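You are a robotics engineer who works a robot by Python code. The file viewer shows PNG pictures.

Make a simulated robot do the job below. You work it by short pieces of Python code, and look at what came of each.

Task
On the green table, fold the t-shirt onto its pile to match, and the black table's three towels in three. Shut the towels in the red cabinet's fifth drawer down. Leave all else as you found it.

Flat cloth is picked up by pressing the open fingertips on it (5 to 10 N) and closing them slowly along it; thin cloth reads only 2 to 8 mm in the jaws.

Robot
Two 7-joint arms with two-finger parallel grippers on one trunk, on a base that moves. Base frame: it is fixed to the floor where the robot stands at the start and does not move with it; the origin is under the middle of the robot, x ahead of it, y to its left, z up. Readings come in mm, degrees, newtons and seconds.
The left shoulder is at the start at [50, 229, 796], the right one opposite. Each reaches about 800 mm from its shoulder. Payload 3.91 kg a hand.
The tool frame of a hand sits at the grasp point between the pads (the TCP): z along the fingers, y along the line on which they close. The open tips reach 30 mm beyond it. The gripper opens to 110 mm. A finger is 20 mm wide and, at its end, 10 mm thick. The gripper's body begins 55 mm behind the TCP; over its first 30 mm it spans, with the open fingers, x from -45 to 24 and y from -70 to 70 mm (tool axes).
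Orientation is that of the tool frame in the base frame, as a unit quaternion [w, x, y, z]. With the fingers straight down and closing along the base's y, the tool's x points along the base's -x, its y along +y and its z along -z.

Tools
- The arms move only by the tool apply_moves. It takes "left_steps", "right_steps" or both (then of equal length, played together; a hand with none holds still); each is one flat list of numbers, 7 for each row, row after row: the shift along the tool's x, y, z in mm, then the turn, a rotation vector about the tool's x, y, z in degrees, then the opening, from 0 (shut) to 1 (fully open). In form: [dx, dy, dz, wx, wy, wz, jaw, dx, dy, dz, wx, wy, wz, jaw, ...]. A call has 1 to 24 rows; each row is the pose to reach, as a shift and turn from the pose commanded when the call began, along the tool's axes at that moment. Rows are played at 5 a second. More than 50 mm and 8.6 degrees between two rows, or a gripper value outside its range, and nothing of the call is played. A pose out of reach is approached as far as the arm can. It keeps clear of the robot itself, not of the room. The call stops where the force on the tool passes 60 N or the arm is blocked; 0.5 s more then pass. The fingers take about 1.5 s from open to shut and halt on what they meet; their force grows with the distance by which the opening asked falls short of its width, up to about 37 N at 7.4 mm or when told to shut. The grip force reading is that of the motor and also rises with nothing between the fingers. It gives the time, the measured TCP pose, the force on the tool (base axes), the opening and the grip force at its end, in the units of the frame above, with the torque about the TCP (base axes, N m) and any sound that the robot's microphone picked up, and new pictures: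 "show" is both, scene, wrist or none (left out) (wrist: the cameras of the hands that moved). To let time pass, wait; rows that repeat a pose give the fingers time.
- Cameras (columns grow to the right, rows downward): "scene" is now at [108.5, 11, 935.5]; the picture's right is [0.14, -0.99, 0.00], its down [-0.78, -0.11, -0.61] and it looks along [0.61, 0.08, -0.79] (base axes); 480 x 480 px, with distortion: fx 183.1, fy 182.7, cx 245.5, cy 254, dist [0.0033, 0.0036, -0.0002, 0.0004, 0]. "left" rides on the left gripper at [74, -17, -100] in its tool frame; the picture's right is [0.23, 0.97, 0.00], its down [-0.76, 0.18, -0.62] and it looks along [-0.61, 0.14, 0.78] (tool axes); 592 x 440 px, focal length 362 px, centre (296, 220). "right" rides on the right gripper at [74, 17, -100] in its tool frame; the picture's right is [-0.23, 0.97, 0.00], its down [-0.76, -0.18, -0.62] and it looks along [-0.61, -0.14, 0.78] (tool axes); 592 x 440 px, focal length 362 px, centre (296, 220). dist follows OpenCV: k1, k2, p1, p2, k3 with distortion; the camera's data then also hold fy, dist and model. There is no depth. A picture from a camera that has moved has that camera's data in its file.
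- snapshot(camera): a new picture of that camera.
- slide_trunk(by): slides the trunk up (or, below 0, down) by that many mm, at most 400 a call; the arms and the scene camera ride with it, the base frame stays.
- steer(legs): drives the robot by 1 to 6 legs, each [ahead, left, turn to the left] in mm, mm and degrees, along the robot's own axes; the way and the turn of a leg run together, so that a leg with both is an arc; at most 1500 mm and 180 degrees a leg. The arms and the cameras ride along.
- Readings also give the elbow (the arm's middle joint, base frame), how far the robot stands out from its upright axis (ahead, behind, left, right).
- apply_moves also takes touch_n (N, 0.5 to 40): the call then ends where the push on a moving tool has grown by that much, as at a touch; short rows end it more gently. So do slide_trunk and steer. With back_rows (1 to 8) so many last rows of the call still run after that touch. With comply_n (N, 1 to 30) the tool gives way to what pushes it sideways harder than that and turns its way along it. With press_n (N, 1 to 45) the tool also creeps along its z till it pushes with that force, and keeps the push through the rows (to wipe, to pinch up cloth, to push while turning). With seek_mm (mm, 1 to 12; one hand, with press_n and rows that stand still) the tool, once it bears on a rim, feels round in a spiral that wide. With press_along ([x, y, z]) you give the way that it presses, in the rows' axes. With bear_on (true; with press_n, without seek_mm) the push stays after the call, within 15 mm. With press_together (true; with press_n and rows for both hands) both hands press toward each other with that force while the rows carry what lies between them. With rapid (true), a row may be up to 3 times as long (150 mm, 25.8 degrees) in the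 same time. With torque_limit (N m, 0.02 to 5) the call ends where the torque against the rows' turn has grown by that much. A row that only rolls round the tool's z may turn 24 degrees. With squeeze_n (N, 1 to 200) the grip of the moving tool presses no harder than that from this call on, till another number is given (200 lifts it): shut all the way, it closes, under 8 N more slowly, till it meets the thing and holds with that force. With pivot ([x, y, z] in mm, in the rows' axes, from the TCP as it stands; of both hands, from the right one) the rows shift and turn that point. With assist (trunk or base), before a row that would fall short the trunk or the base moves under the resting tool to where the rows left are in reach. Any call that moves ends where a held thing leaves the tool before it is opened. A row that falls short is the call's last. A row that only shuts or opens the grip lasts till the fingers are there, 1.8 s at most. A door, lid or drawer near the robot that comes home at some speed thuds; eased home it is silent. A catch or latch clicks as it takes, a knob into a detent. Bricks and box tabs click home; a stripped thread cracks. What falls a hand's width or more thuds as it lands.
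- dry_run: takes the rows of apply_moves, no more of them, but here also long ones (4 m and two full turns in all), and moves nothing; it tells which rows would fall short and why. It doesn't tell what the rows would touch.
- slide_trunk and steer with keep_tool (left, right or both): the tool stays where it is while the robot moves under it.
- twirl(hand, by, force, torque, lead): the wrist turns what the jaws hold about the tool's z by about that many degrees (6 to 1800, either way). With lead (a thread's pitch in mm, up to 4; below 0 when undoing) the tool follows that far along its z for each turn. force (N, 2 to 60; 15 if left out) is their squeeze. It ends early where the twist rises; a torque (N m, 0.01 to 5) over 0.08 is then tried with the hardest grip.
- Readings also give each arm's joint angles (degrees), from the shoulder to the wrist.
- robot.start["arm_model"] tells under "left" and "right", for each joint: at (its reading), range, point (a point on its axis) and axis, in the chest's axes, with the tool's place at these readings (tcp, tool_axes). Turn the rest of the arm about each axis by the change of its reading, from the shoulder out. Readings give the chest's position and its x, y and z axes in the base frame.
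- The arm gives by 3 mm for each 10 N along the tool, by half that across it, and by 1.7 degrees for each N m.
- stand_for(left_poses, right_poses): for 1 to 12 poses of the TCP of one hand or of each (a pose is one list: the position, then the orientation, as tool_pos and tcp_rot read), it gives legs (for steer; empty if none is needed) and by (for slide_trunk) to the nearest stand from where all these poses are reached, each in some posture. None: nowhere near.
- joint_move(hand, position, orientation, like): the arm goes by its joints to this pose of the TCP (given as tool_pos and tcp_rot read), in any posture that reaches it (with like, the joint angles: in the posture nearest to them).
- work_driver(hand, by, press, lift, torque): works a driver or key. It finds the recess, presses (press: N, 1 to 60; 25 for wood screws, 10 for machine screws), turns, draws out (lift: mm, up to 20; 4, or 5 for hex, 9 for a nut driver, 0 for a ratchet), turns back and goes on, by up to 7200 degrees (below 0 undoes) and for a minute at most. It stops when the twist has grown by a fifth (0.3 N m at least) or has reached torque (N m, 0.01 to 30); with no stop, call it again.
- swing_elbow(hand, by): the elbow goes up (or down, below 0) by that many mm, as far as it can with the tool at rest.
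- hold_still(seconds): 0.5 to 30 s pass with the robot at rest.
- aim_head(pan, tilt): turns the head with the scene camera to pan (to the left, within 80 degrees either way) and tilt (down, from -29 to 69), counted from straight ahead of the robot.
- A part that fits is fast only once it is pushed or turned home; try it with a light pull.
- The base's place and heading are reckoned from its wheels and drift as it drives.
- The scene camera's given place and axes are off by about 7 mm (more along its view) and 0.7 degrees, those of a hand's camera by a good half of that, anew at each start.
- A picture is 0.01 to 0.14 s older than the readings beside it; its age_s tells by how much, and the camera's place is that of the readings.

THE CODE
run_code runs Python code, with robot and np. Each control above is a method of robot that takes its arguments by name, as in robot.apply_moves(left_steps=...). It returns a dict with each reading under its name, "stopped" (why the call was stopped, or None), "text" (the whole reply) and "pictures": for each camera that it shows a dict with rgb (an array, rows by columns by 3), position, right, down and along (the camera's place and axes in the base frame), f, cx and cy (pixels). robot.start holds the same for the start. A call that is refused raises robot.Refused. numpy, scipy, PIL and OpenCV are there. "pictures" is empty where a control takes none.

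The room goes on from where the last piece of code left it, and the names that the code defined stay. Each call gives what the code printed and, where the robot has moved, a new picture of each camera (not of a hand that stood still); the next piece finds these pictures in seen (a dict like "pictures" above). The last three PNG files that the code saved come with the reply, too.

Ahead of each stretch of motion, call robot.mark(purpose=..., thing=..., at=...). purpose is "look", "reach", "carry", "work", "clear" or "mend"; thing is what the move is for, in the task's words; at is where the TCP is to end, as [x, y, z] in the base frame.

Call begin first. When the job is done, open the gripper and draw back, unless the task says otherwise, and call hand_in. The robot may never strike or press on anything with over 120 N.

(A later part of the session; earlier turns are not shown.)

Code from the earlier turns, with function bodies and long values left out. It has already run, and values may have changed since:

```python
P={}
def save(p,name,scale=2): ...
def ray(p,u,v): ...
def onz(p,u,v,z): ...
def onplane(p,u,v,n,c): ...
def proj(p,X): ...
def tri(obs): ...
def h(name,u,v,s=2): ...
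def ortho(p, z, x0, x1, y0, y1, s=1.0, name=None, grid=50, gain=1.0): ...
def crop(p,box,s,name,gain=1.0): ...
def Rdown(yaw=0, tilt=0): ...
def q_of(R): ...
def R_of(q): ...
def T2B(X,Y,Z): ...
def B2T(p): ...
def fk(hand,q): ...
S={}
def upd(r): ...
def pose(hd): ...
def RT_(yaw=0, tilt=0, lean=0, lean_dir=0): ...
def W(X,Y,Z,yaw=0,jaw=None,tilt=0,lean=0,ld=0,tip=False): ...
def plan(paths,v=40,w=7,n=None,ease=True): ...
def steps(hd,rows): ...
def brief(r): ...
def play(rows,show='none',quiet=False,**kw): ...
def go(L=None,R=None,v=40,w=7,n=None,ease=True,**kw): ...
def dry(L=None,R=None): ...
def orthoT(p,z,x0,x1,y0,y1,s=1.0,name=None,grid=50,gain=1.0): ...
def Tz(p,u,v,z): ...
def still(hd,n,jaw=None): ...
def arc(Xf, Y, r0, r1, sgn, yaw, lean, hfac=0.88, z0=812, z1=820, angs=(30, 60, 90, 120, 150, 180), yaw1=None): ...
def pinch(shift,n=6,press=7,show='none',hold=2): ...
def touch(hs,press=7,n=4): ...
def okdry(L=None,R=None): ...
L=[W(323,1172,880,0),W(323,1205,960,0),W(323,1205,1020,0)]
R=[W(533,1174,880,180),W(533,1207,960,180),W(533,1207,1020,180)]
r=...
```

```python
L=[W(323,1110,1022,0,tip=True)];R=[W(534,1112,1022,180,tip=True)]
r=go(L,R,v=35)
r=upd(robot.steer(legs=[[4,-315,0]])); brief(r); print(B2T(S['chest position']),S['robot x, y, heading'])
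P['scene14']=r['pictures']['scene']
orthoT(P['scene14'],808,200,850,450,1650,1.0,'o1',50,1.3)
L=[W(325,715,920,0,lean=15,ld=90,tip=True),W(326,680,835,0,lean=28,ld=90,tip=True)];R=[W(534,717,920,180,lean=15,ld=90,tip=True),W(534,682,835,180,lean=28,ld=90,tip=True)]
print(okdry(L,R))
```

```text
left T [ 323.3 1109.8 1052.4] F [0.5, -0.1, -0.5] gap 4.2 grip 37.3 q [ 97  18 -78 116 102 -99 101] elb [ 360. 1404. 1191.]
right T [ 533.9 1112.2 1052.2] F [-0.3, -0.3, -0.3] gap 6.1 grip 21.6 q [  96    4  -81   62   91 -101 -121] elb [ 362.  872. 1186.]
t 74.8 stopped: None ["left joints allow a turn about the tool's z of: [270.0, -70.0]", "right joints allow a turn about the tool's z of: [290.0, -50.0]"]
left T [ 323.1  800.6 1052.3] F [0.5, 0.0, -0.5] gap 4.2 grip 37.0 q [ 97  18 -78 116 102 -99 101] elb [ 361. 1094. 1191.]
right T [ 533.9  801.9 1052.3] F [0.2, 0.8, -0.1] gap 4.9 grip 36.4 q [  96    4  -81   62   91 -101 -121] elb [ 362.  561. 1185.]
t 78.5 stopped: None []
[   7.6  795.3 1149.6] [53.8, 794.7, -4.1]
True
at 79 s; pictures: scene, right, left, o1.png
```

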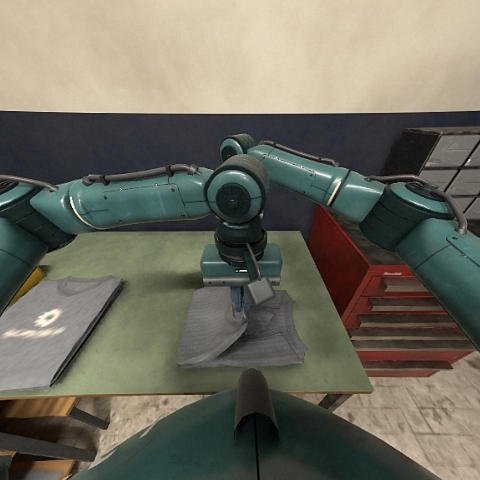

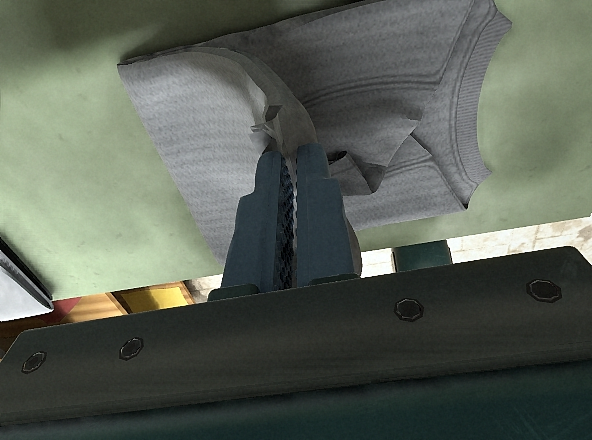

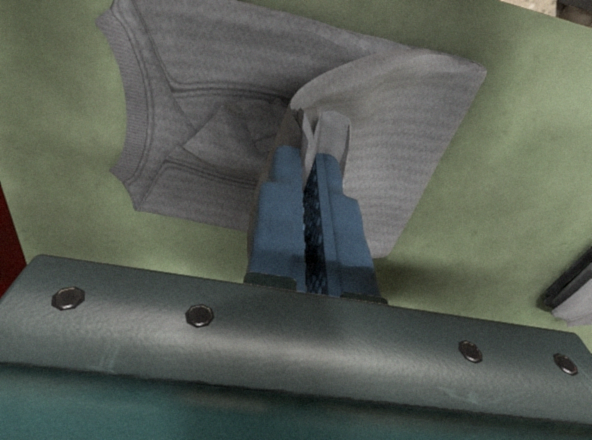

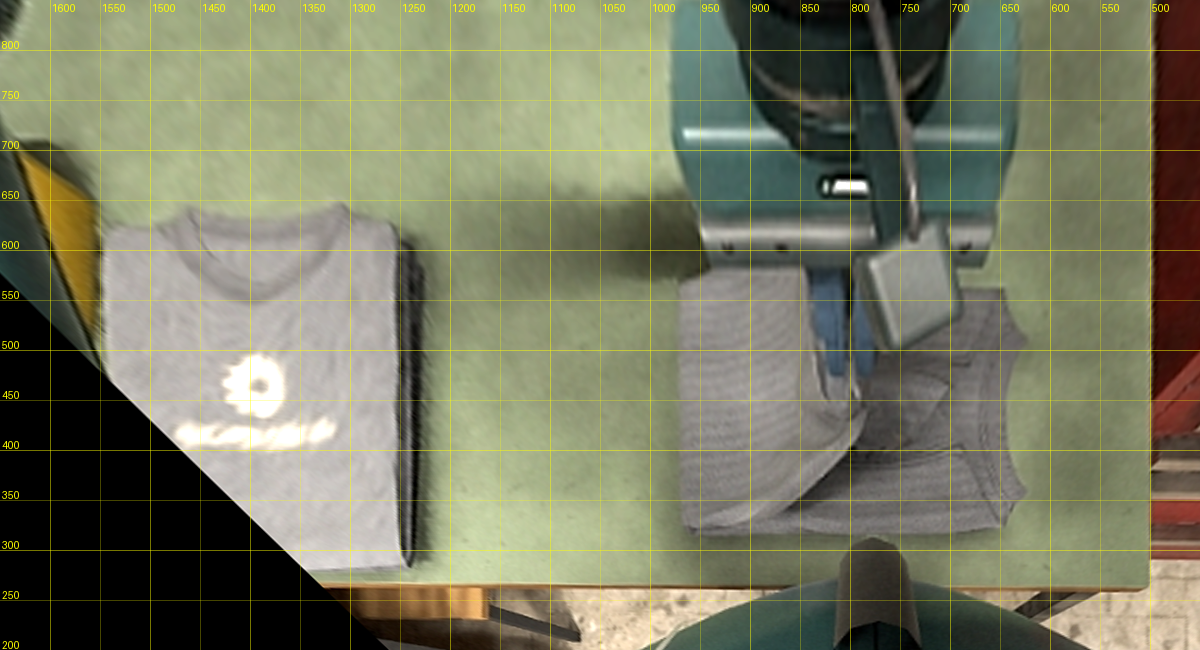

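```python
L=[W(324,722,925,0,lean=15,ld=90,tip=True),W(324,684,835,0,lean=28,ld=90,tip=True)];R=[W(533,724,925,180,lean=15,ld=90,tip=True),W(533,686,835,180,lean=28,ld=90,tip=True)]
r=go(L,R,v=30,show='both')
for k in r['pictures']: P[k+'15']=r['pictures'][k]
orthoT(P['scene15'],812,200,850,450,1650,1.0,'o1',50,1.3)
```

```text
left T [323.9 669.7 861.4] F [0.1, 1.2, -0.3] gap 4.2 grip 36.7 q [  75  -24  -99   68   80 -110   94] elb [ 325.  877. 1075.]
right T [533.3 671.7 860.9] F [0.3, -1.6, -0.3] gap 4.2 grip 36.8 q [  66   35  -75   80   93  -70 -143] elb [ 296.  399. 1049.]
t 82.8 stopped: None ["left joints allow a turn about the tool's z of: [260.0, -80.0]", "right joints allow a turn about the tool's z of: [310.0, -20.0]"]
at 83 s; pictures: scene, right, left, o1.png
```

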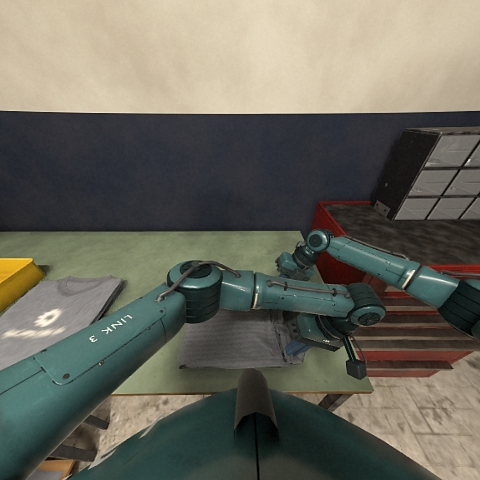

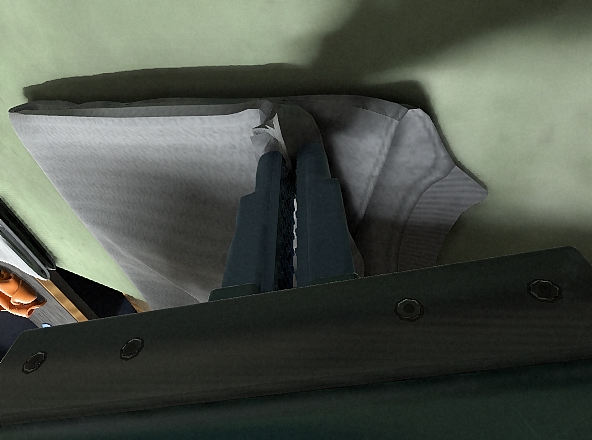

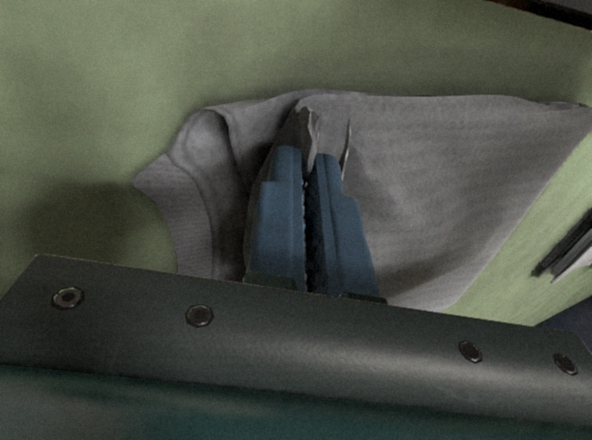

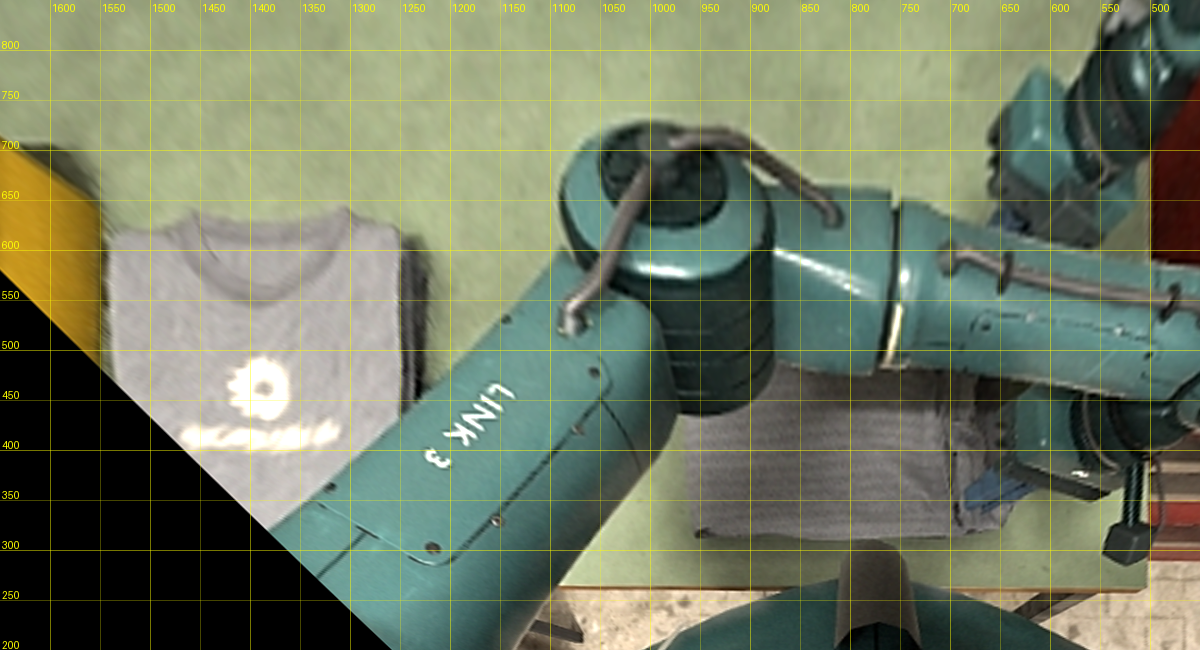

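```python
robot.mark(purpose='clear',thing='hem of the t-shirt',at=list(T2B(324,640,910)))
L=[W(324,682,832,0,0.25,lean=26,ld=90,tip=True),W(324,635,828,0,0.32,lean=10,ld=90,tip=True),W(324,635,885,0,0.37,tip=True)]
R=[W(533,684,832,180,0.25,lean=26,ld=90,tip=True),W(533,637,828,180,0.32,lean=10,ld=90,tip=True),W(533,637,885,180,0.37,tip=True)]
L2=[W(325,850,935,0)];R2=[W(533,850,935,180)]
if okdry(L+L2,R+R2):
    r=go(L,R,v=25,w=6)
    robot.mark(purpose='reach',thing='crease of the folded t-shirt',at=list(T2B(325,935,838)))
    r=go(L2,R2,v=40,show='both')
    for k in r['pictures']: P[k+'16']=r['pictures'][k]
    r=upd(robot.steer(legs=[[0,88,0]])); brief(r); print(B2T(S['chest position']))
    P['scene17']=r['pictures']['scene']
    for hd in('left','right'): P[hd+'17']=robot.snapshot(camera=hd)['pictures'][hd]
    orthoT(P['scene17'],812,200,850,450,1650,1.0,'o1',50,1.3)
    orthoT(P['left17'],812,250,600,600,1050,2,'o2',50,1.4)
    orthoT(P['right17'],812,270,620,600,1050,2,'o3',50,1.2)
```

```text
left T [324.4 634.9 915.9] F [0.0, 0.1, -0.2] gap 40.3 grip 0.0 q [ 78 -12 -88  87  78 -94  99] elb [ 352.  933. 1089.]
right T [532.4 636.7 916.2] F [0.1, 0.2, 0.1] gap 40.3 grip 0.0 q [  81   31  -84   83   82  -90 -130] elb [ 325.  419. 1110.]
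t 85.8 stopped: None ["left joints allow a turn about the tool's z of: [270.0, -80.0]", "right joints allow a turn about the tool's z of: [300.0, -40.0]"]
left T [324.  850.  934.1] F [0.1, 0.0, -0.4] gap 40.3 grip 0.0 q [ 79  28 -84 125  82 -96  97] elb [ 339. 1149. 1096.]
right T [533.2 850.2 934.2] F [0.1, 0.2, 0.3] gap 40.3 grip 0.2 q [  84   -4  -84   56   81  -92 -121] elb [ 361.  604. 1116.]
t 87.7 stopped: None ["left joints allow a turn about the tool's z of: [270.0, -80.0]", "right joints allow a turn about the tool's z of: [300.0, -50.0]"]
left T [324.9 936.3 933.9] F [-0.2, 0.2, -0.2] gap 40.3 grip 0.1 q [ 79  28 -84 125  82 -96  97] elb [ 341. 1235. 1096.]
right T [534.4 936.4 934. ] F [0.5, 0.2, 0.1] gap 40.3 grip 0.0 q [  84   -4  -84   56   81  -92 -121] elb [ 362.  690. 1116.]
t 89.3 stopped: None []
[   8.9  881.7 1148.6]
at 89 s; pictures: scene, right, left, o1.png, o2.png, o3.png
```

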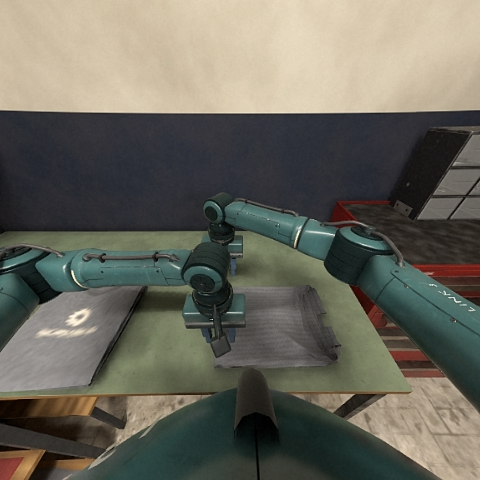

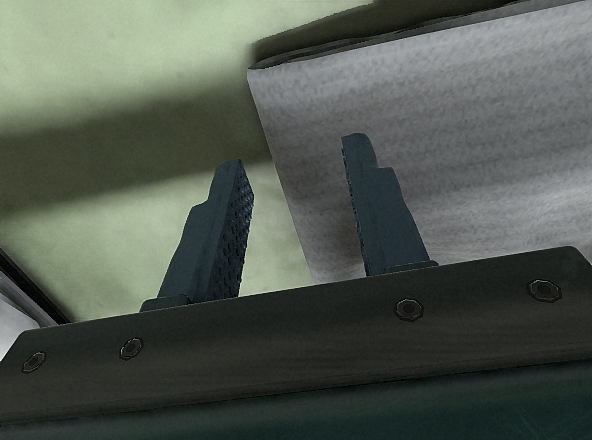

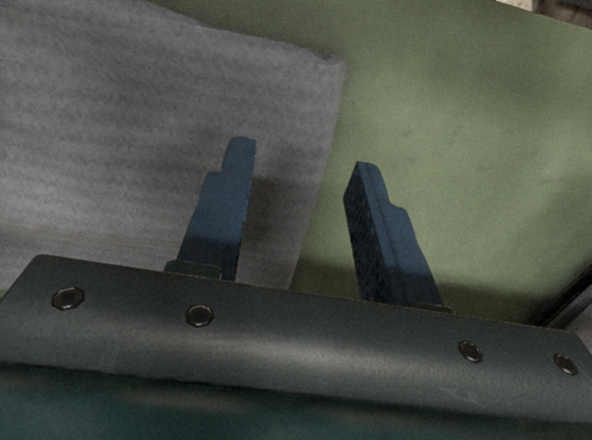

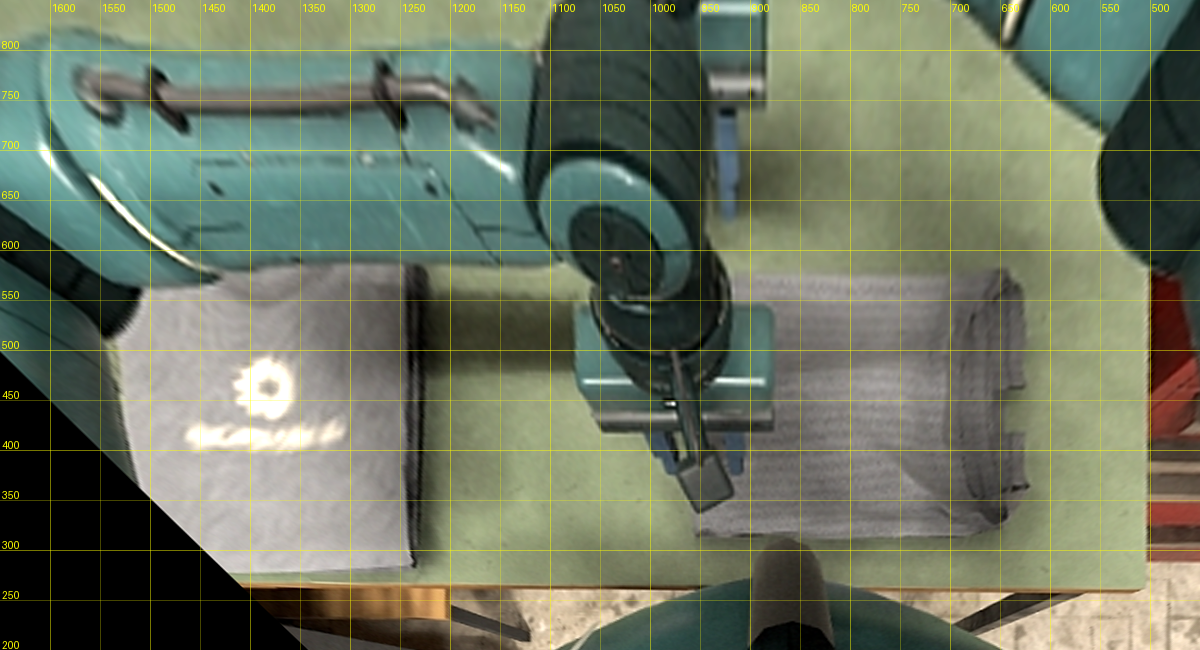

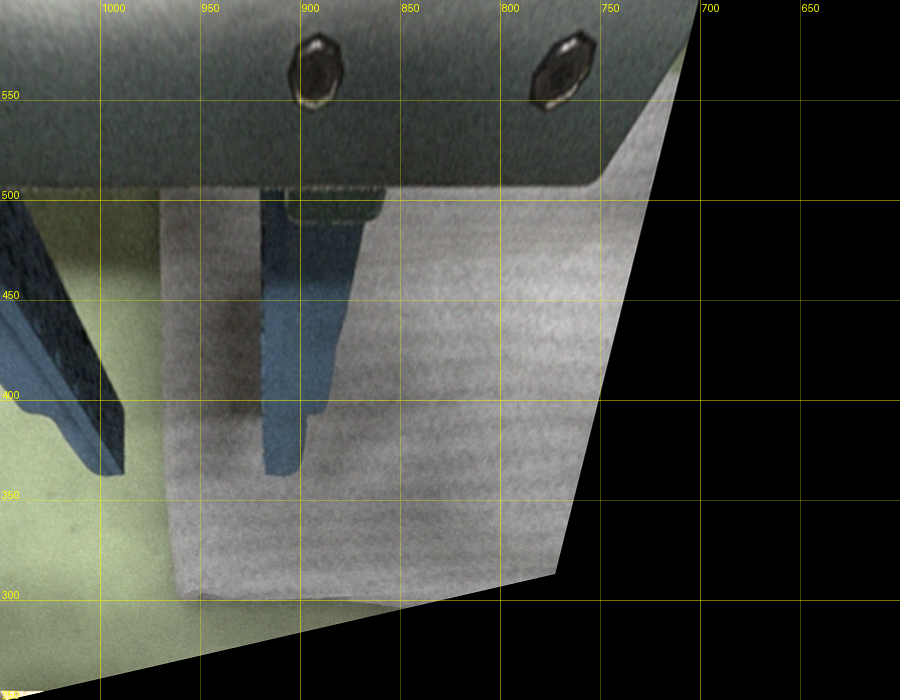

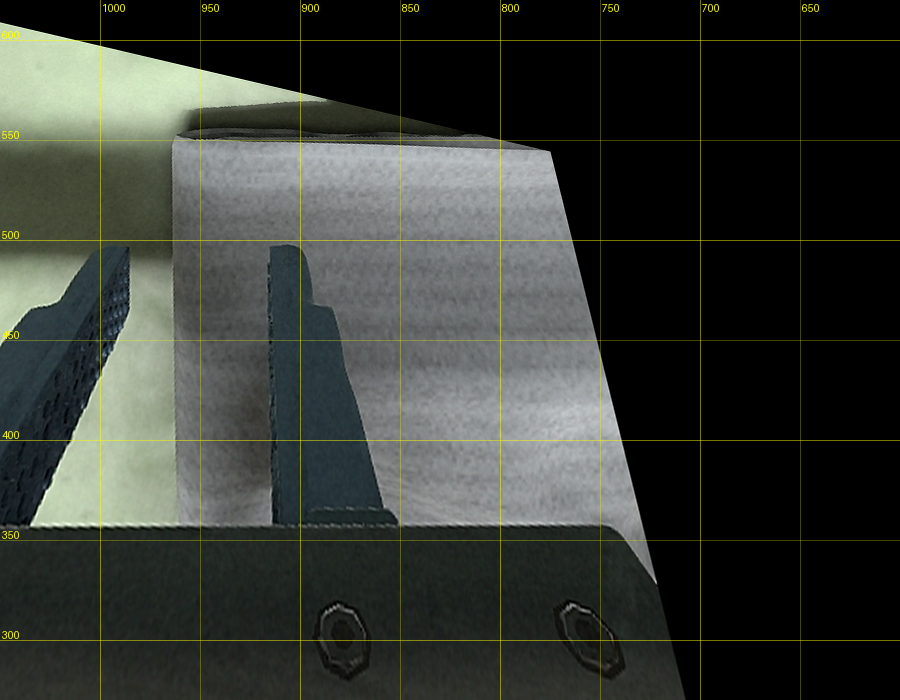

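```python
L=[W(326,931,842,0,0.38)];R=[W(529,932,842,180,0.38)]
r=go(L,R,v=30)
r=touch(['left','right'],press=8)
robot.mark(purpose='work',thing='pinch up the folded t-shirt at its crease',at=list(T2B(326,920,836)))
r=pinch({'left':(0,-10),'right':(0,-10)},press=8,hold=3)
```

```text
left T [326.4 931.3 842.5] F [0.6, -0.2, 3.0] gap 40.3 grip 0.2 q [ 69  28 -93 120  68 -88  94] elb [ 330. 1231. 1048.]
right T [528.8 931.2 842.3] F [0.3, 0.2, 0.5] gap 40.3 grip 0.0 q [  74   -4  -87   54   75  -84 -123] elb [ 353.  691. 1068.]
t 91.5 stopped: None ["left joints allow a turn about the tool's z of: [270.0, -90.0]", "right joints allow a turn about the tool's z of: [300.0, -50.0]"]
left T [326.5 931.2 840.4] F [0.3, 0.4, 5.5] gap 40.3 grip 0.1 q [ 69  28 -93 120  68 -88  94] elb [ 330. 1232. 1047.]
right T [529.  931.7 836.5] F [0.5, 1.2, 7.5] gap 40.3 grip 0.0 q [  74   -5  -87   53   75  -84 -123] elb [ 351.  692. 1065.]
t 92.7 stopped: None ["left joints allow a turn about the tool's z of: [270.0, -90.0]", "right joints allow a turn about the tool's z of: [300.0, -50.0]"]
left T [326.8 921.8 839.1] F [1.6, 1.8, 7.5] gap 3.8 grip 36.9 q [ 69  26 -93 119  67 -89  95] elb [ 333. 1221. 1044.]
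right T [527.8 923.2 836.6] F [-1.2, 2.3, 8.9] gap 4.2 grip 37.0 q [  74   -3  -87   55   75  -84 -122] elb [ 352.  682. 1063.]
t 94.8 stopped: None ["left joints allow a turn about the tool's z of: [270.0, -90.0]", "right joints allow a turn about the tool's z of: [310.0, -50.0]"]
at 95 s; pictures: scene, right, left
```

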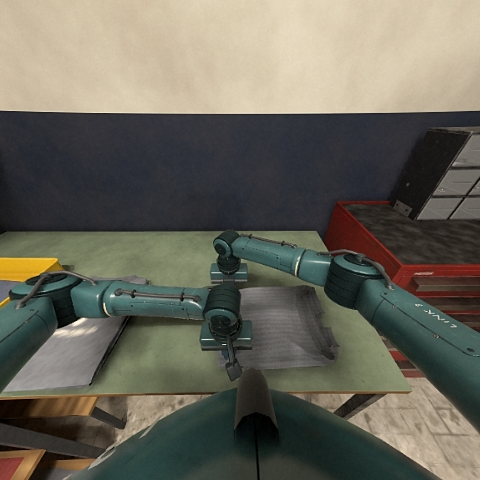

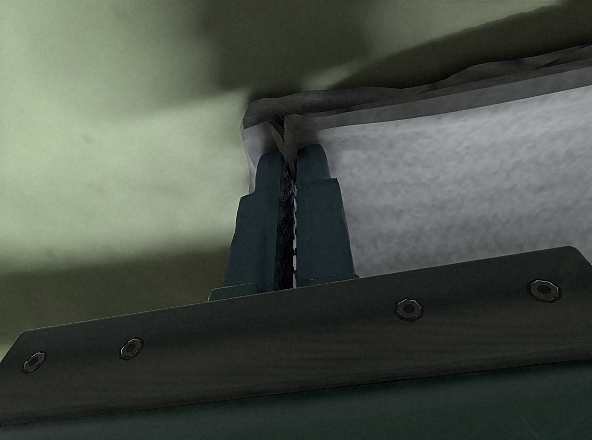

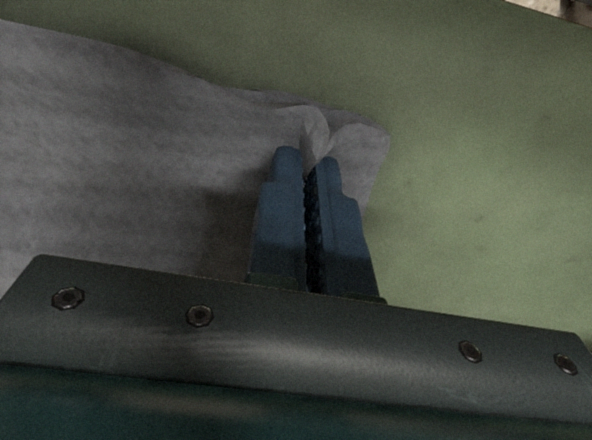

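```python
robot.mark(purpose='carry',thing='folded t-shirt onto its pile',at=list(T2B(290,1460,890)))
L=[W(326,918,880,0),W(326,890,990,0)];R=[W(529,919,880,180),W(529,891,990,180)]
r=go(L,R,v=25,show='both')
for k in r['pictures']: P[k+'18']=r['pictures'][k]
```

```text
left T [327.1 889.7 986.8] F [0.3, 0.0, -0.5] gap 3.8 grip 36.9 q [ 87  19 -81 118  92 -98 101] elb [ 363. 1186. 1132.]
right T [529.9 889.7 985.8] F [-0.1, 0.0, -0.3] gap 4.2 grip 36.9 q [  87    4  -79   66   83  -99 -120] elb [ 365.  643. 1133.]
t 97.0 stopped: None ["left joints allow a turn about the tool's z of: [270.0, -70.0]", "right joints allow a turn about the tool's z of: [290.0, -50.0]"]
at 97 s; pictures: scene, right, left
```

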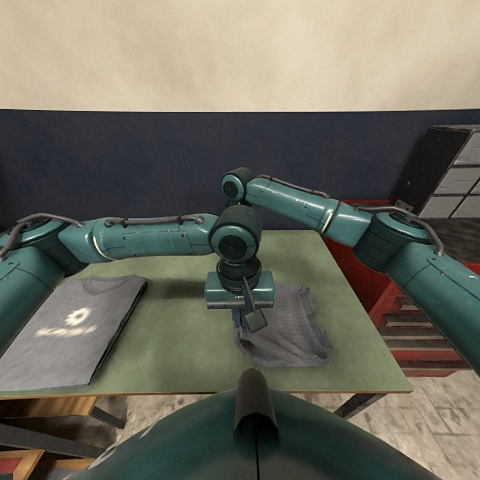

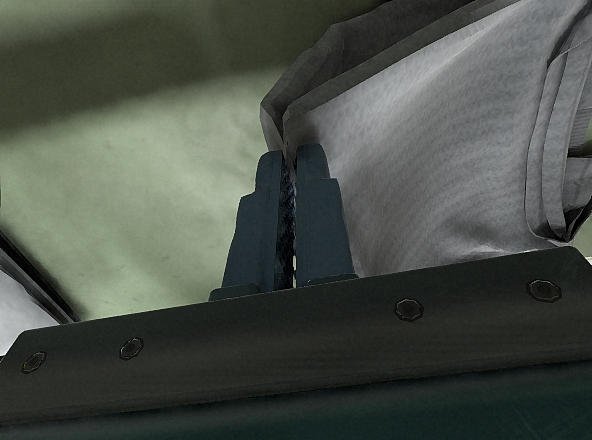

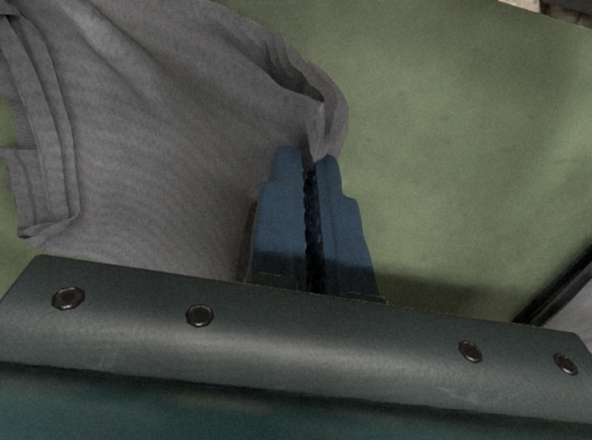

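```python
print('green leg foot',Tz(*h('g1',338,704),0), 'black leg foot',Tz(P['scene3'],137,431,0), Tz(P['scene3'],143,402,0))
print('black corner',Tz(P['scene3'],52,362,808),Tz(P['scene3'],0,427,808))
crop(P['scene3'],(0,330,200,480),5,'c1',1.3)
crop(P['left5'],(0,0,200,300),3,'c2',1.5)
for Xh,Yh in[(690,1360),(720,1360)]:
    a=W(Xh,Yh+101,1180,-90,lean=25,tip=True);b=W(Xh,Yh-101,1180,90,lean=25,tip=True)
    print(robot.stand_for(left_poses=[list(a[0])+q_of(a[1])],right_poses=[list(b[0])+q_of(b[1])])['text'])
```

```text
green leg foot [ 340.3 1529.9    0. ] black leg foot [ 226.9 1514.9    0. ] [ 349.2 1537.     0. ]
black corner [ 251.4 1466.1  808. ] [ 124.4 1467.7  808. ]
legs: [[75.0, 300.0, 0.0], [0.0, 0.0, 15.0]]
by: 0.0
legs: None
by: None
at 97 s; pictures: scene, c1.png, c2.png
```

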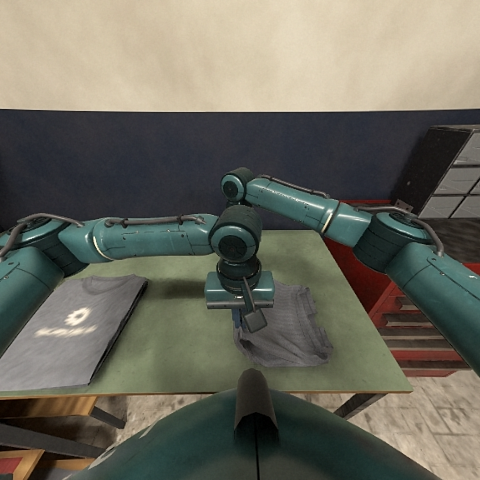

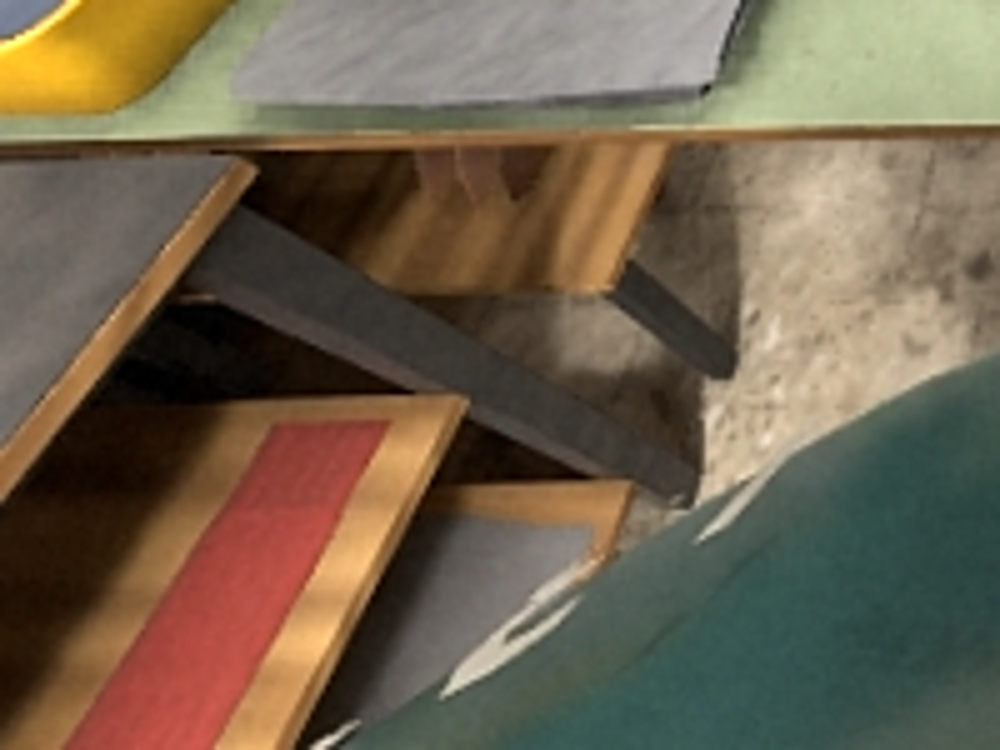

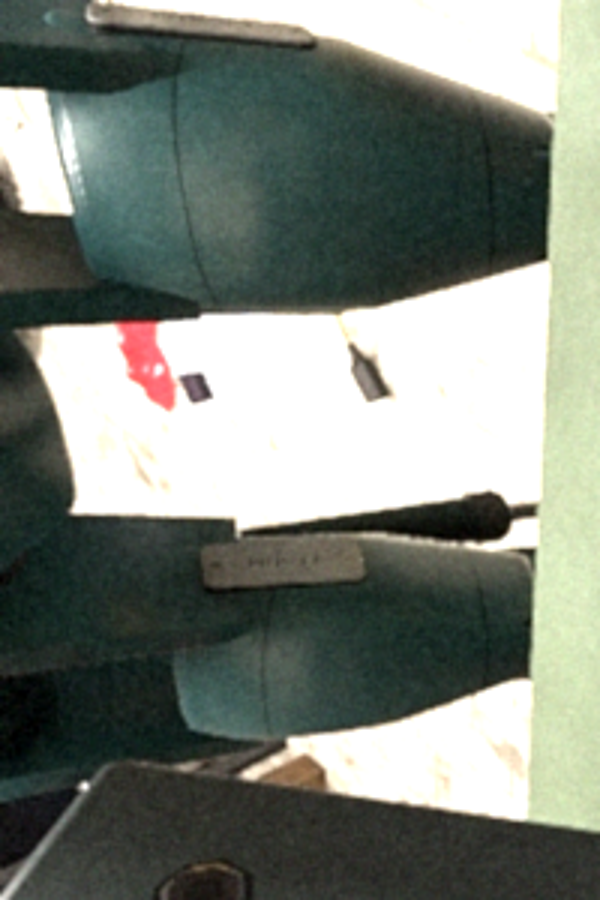

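```python
def pair(cx,cy,z,ang,half,lean=0,jaw=None,yl=0,yr=180):
    # two hands on a line; ang=0: left hand near (-X), right hand far; ang=-90: left hand at +Y
    a=np.radians(ang); d=np.array([np.cos(a),np.sin(a)])*half
    return (W(cx-d[0],cy-d[1],z,yl+ang,jaw,lean=lean,ld=90+ang,tip=True),W(cx+d[0],cy+d[1],z,yr+ang,jaw,lean=lean,ld=90+ang,tip=True))
r=upd(robot.slide_trunk(by=125)); brief(r)
wp=[pair(435,895,1165,-5,101.5),pair(470,910,1215,-25,101.5,5),pair(530,940,1228,-55,101.5,15),pair(590,965,1228,-80,101.5,25),pair(640,975,1228,-98,101.5,30)]
L=[a for a,b in wp];R=[b for a,b in wp]
if okdry(L,R):
    r=go(L,R,v=25,w=5,show='both')
    for k in r['pictures']: P[k+'19']=r['pictures'][k]
    save(P['scene19'],'c1')
```

```text
left T [ 326.2  890.1 1110.9] F [0.4, 0.2, -0.6] gap 3.8 grip 37.5 q [ 87  19 -81 119  92 -98 101] elb [ 363. 1186. 1257.]
right T [ 530.2  889.7 1109.5] F [-0.1, 0.0, -0.4] gap 4.2 grip 37.1 q [  87    5  -79   66   83  -99 -120] elb [ 365.  643. 1257.]
t 99.3 stopped: None []
left T [ 639.2 1076.1 1254.1] F [-0.1, 0.1, -1.9] gap 3.4 grip 36.9 q [108  36 -91  76  85 -77 -56] elb [ 315. 1272. 1350.]
right T [ 611.5  877.2 1253.9] F [0.1, 0.7, -0.5] gap 3.4 grip 37.1 q [103   4 -82  63  70 -92 -25] elb [ 357.  648. 1344.]
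t 106.2 stopped: None ["left joints allow a turn about the tool's z of: [110.0, -230.0]", "right joints allow a turn about the tool's z of: [230.0, -140.0]"]
at 106 s; pictures: scene, right, left, c1.png
```

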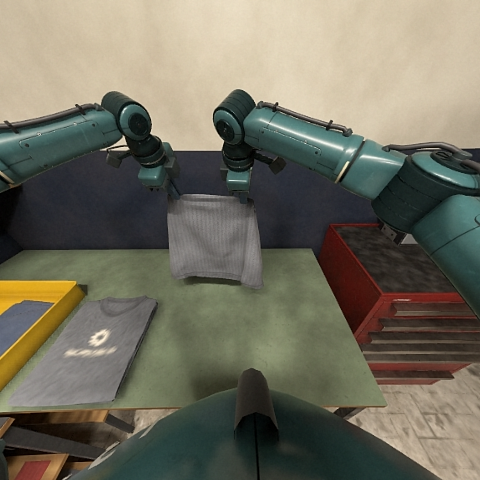

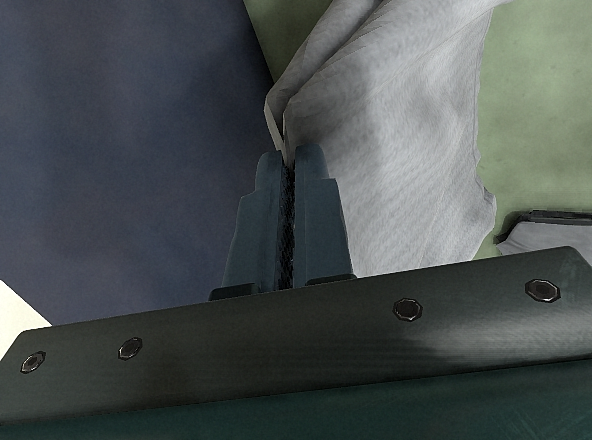

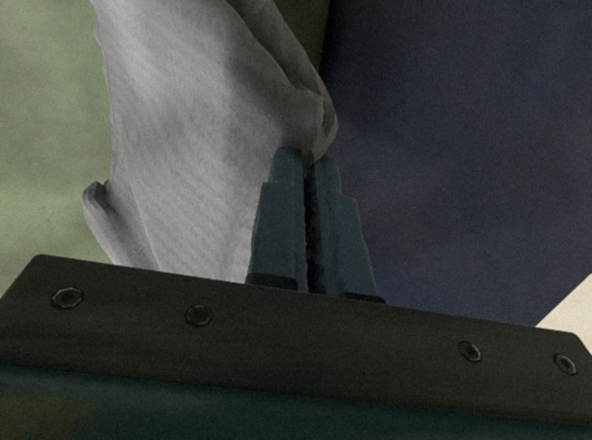

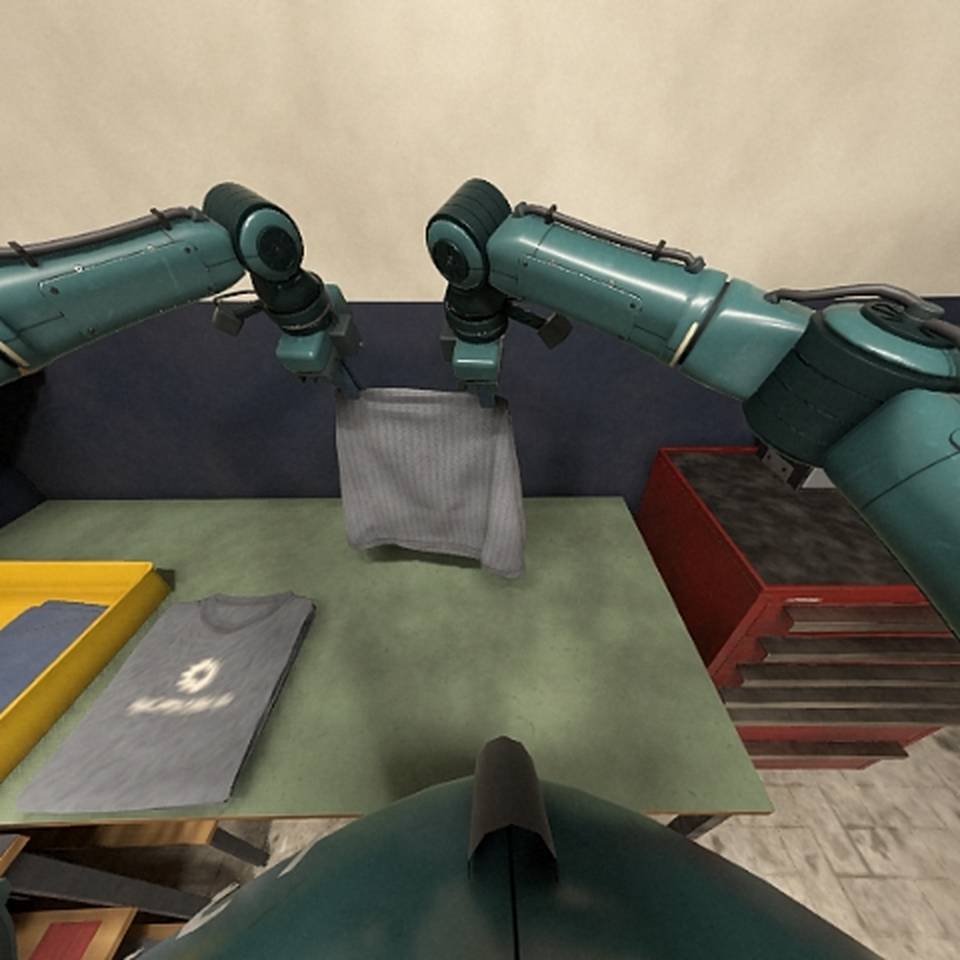

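```python
crop(P['scene19'],(150,180,290,305),8,'c1',1.3)
n=T2B(np.cos(np.radians(-8)),np.sin(np.radians(-8)),0); c=n@T2B(640,975,0)
for uv in [(337,398),(508,397),(346,545),(352,558),(420,555),(482,562),(505,577),(523,570),(480,395)]:
    print(uv,B2T(onplane(*h('scene19',*uv),n,c)))
```

```text
(337, 398) [ 657.4 1098.5 1225.7]
(508, 397) [ 622.4  849.7 1239.4]
(346, 545) [ 666.4 1162.9  920. ]
(352, 558) [ 665.9 1159.4  883.3]
(420, 555) [ 645.4 1013.4  910.6]
(482, 562) [628.2 890.9 906.8]
(505, 577) [621.8 845.5 869.6]
(523, 570) [617.  811.2 894.9]
(480, 395) [ 627.8  888.3 1240.4]
at 106 s; pictures: c1.png
```

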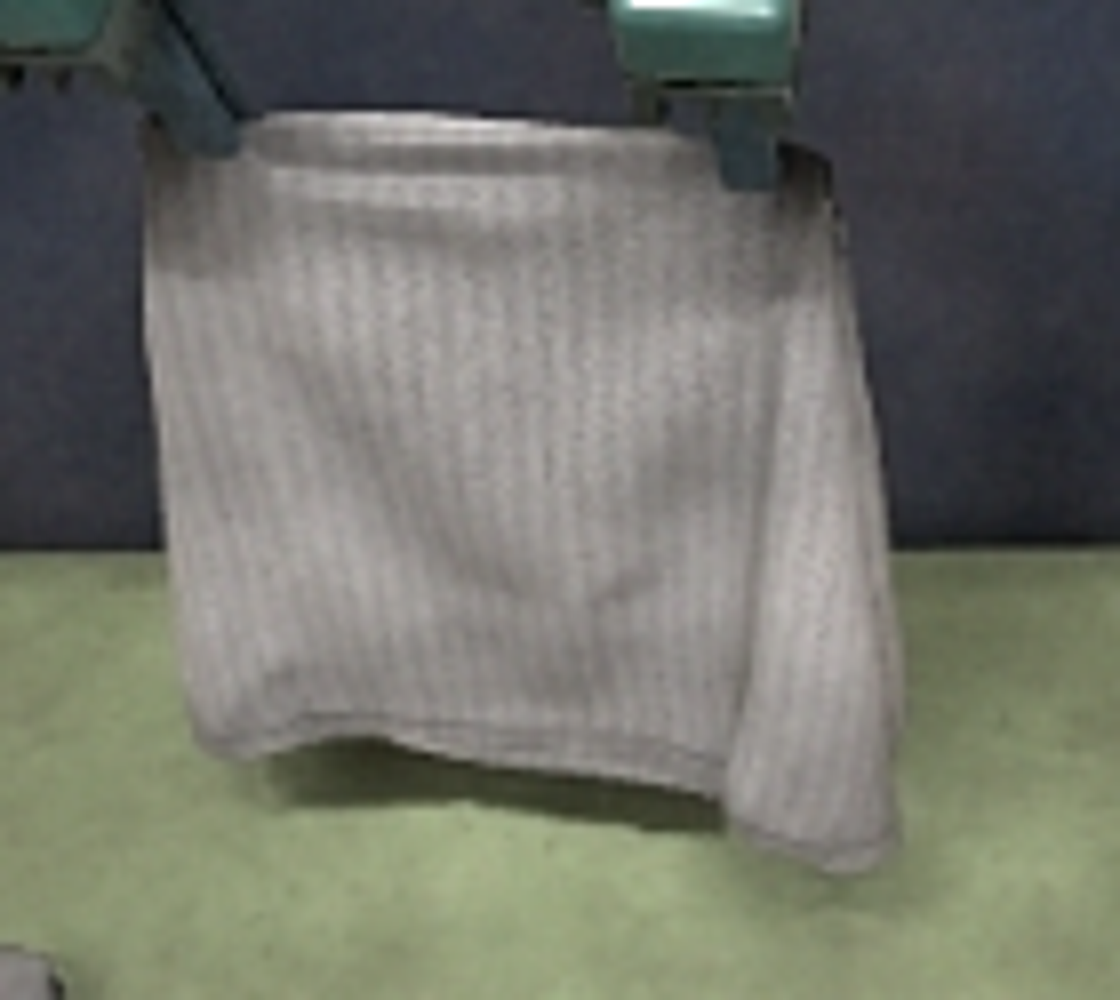

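```python
r=upd(robot.steer(legs=[[72,285,8.6]])); brief(r); print(B2T(S['chest position']),S['robot x, y, heading'],S['stands out'])
P['scene20']=r['pictures']['scene']
orthoT(P['scene20'],853,200,850,1050,1750,1.4,'o1',50,1.3)
```

```text
left T [ 659.1 1457.8 1254. ] F [0.1, 0.2, -1.7] gap 3.4 grip 37.0 q [108  36 -91  76  85 -77 -56] elb [ 310. 1602. 1350.]
right T [ 661.3 1256.5 1253.6] F [0.5, 0.8, -0.7] gap 3.4 grip 37.0 q [103   4 -82  63  70 -92 -25] elb [ 444.  991. 1344.]
t 111.9 stopped: None []
[  65.3 1171.4 1269.6] [135.7, 1164.8, 4.2] [660.0, 300.0, 460.0, 300.0]
at 112 s; pictures: scene, right, left, o1.png
```

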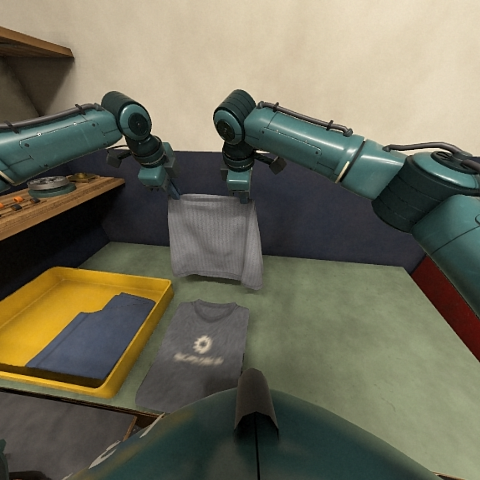

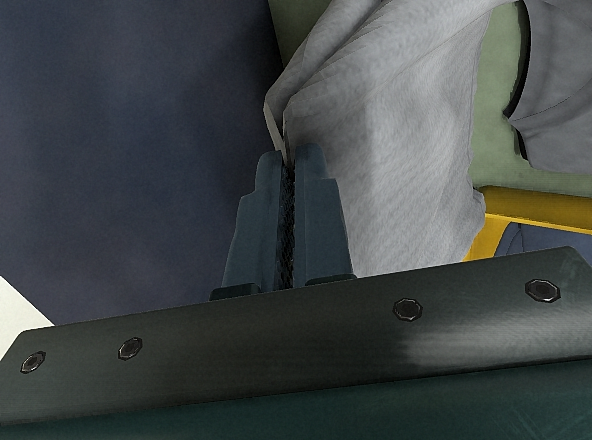

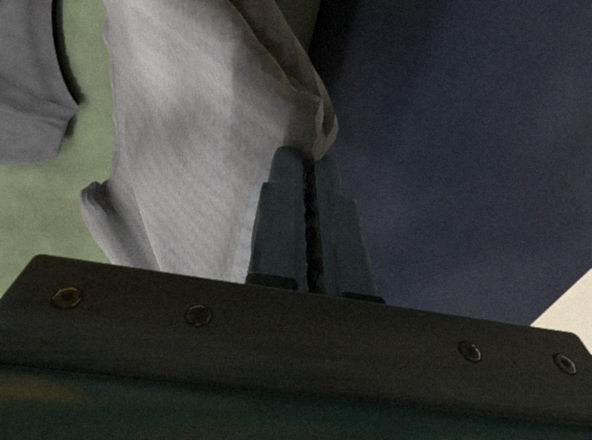

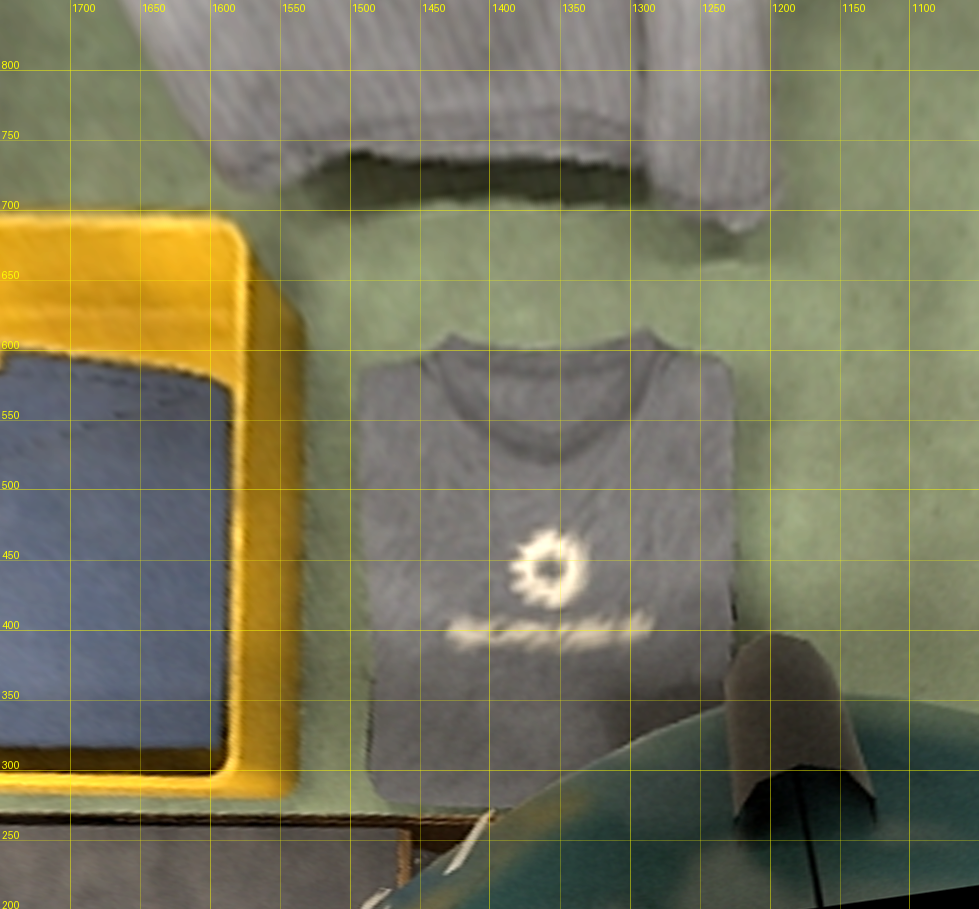

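```python
def drive_T(dX,dY,turn=0,**kw):
    hd=S['robot x, y, heading'][2]+3.5+turn/2
    a=np.radians(hd); c,s=np.cos(a),np.sin(a)
    k=1.0 if abs(turn)<1 else (np.radians(turn)/2)/np.sin(np.radians(turn)/2)
    r=upd(robot.steer(legs=[[float((c*dX+s*dY)*k),float((-s*dX+c*dY)*k),float(turn)]],**kw)); brief(r)
    print('base T',B2T(list(S['robot x, y, heading'][:2])+[S['chest position'][2]]),'heading T',S['robot x, y, heading'][2]+3.5,S['stands out']); return r
wp=[pair(705,1358,1190,-90,101.5,30),pair(610,1358,1155,-90,101.5,30),pair(500,1358,1078,-90,101.5,28)]
L=[a for a,b in wp];R=[b for a,b in wp]
if okdry(L,R):
    r=go(L,R,v=22,w=5,show='both')
    for k in r['pictures']: P[k+'21']=r['pictures'][k]
    save(P['scene21'],'c1')
```

```text
left T [ 486.1 1459.3 1105.1] F [-0.1, -0.5, -1.6] gap 3.4 grip 36.6 q [ 98  63 -99 125  68 -71 -31] elb [ 205. 1689. 1290.]
right T [ 485.9 1255.7 1104.6] F [0.4, 1.1, -0.3] gap 3.4 grip 36.7 q [ 90   9 -90 107  63 -97  14] elb [ 455.  960. 1270.]
t 117.8 stopped: None ["left joints allow a turn about the tool's z of: [140.0, -210.0]", "right joints allow a turn about the tool's z of: [170.0, -190.0]"]
at 118 s; pictures: scene, right, left, c1.png
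```

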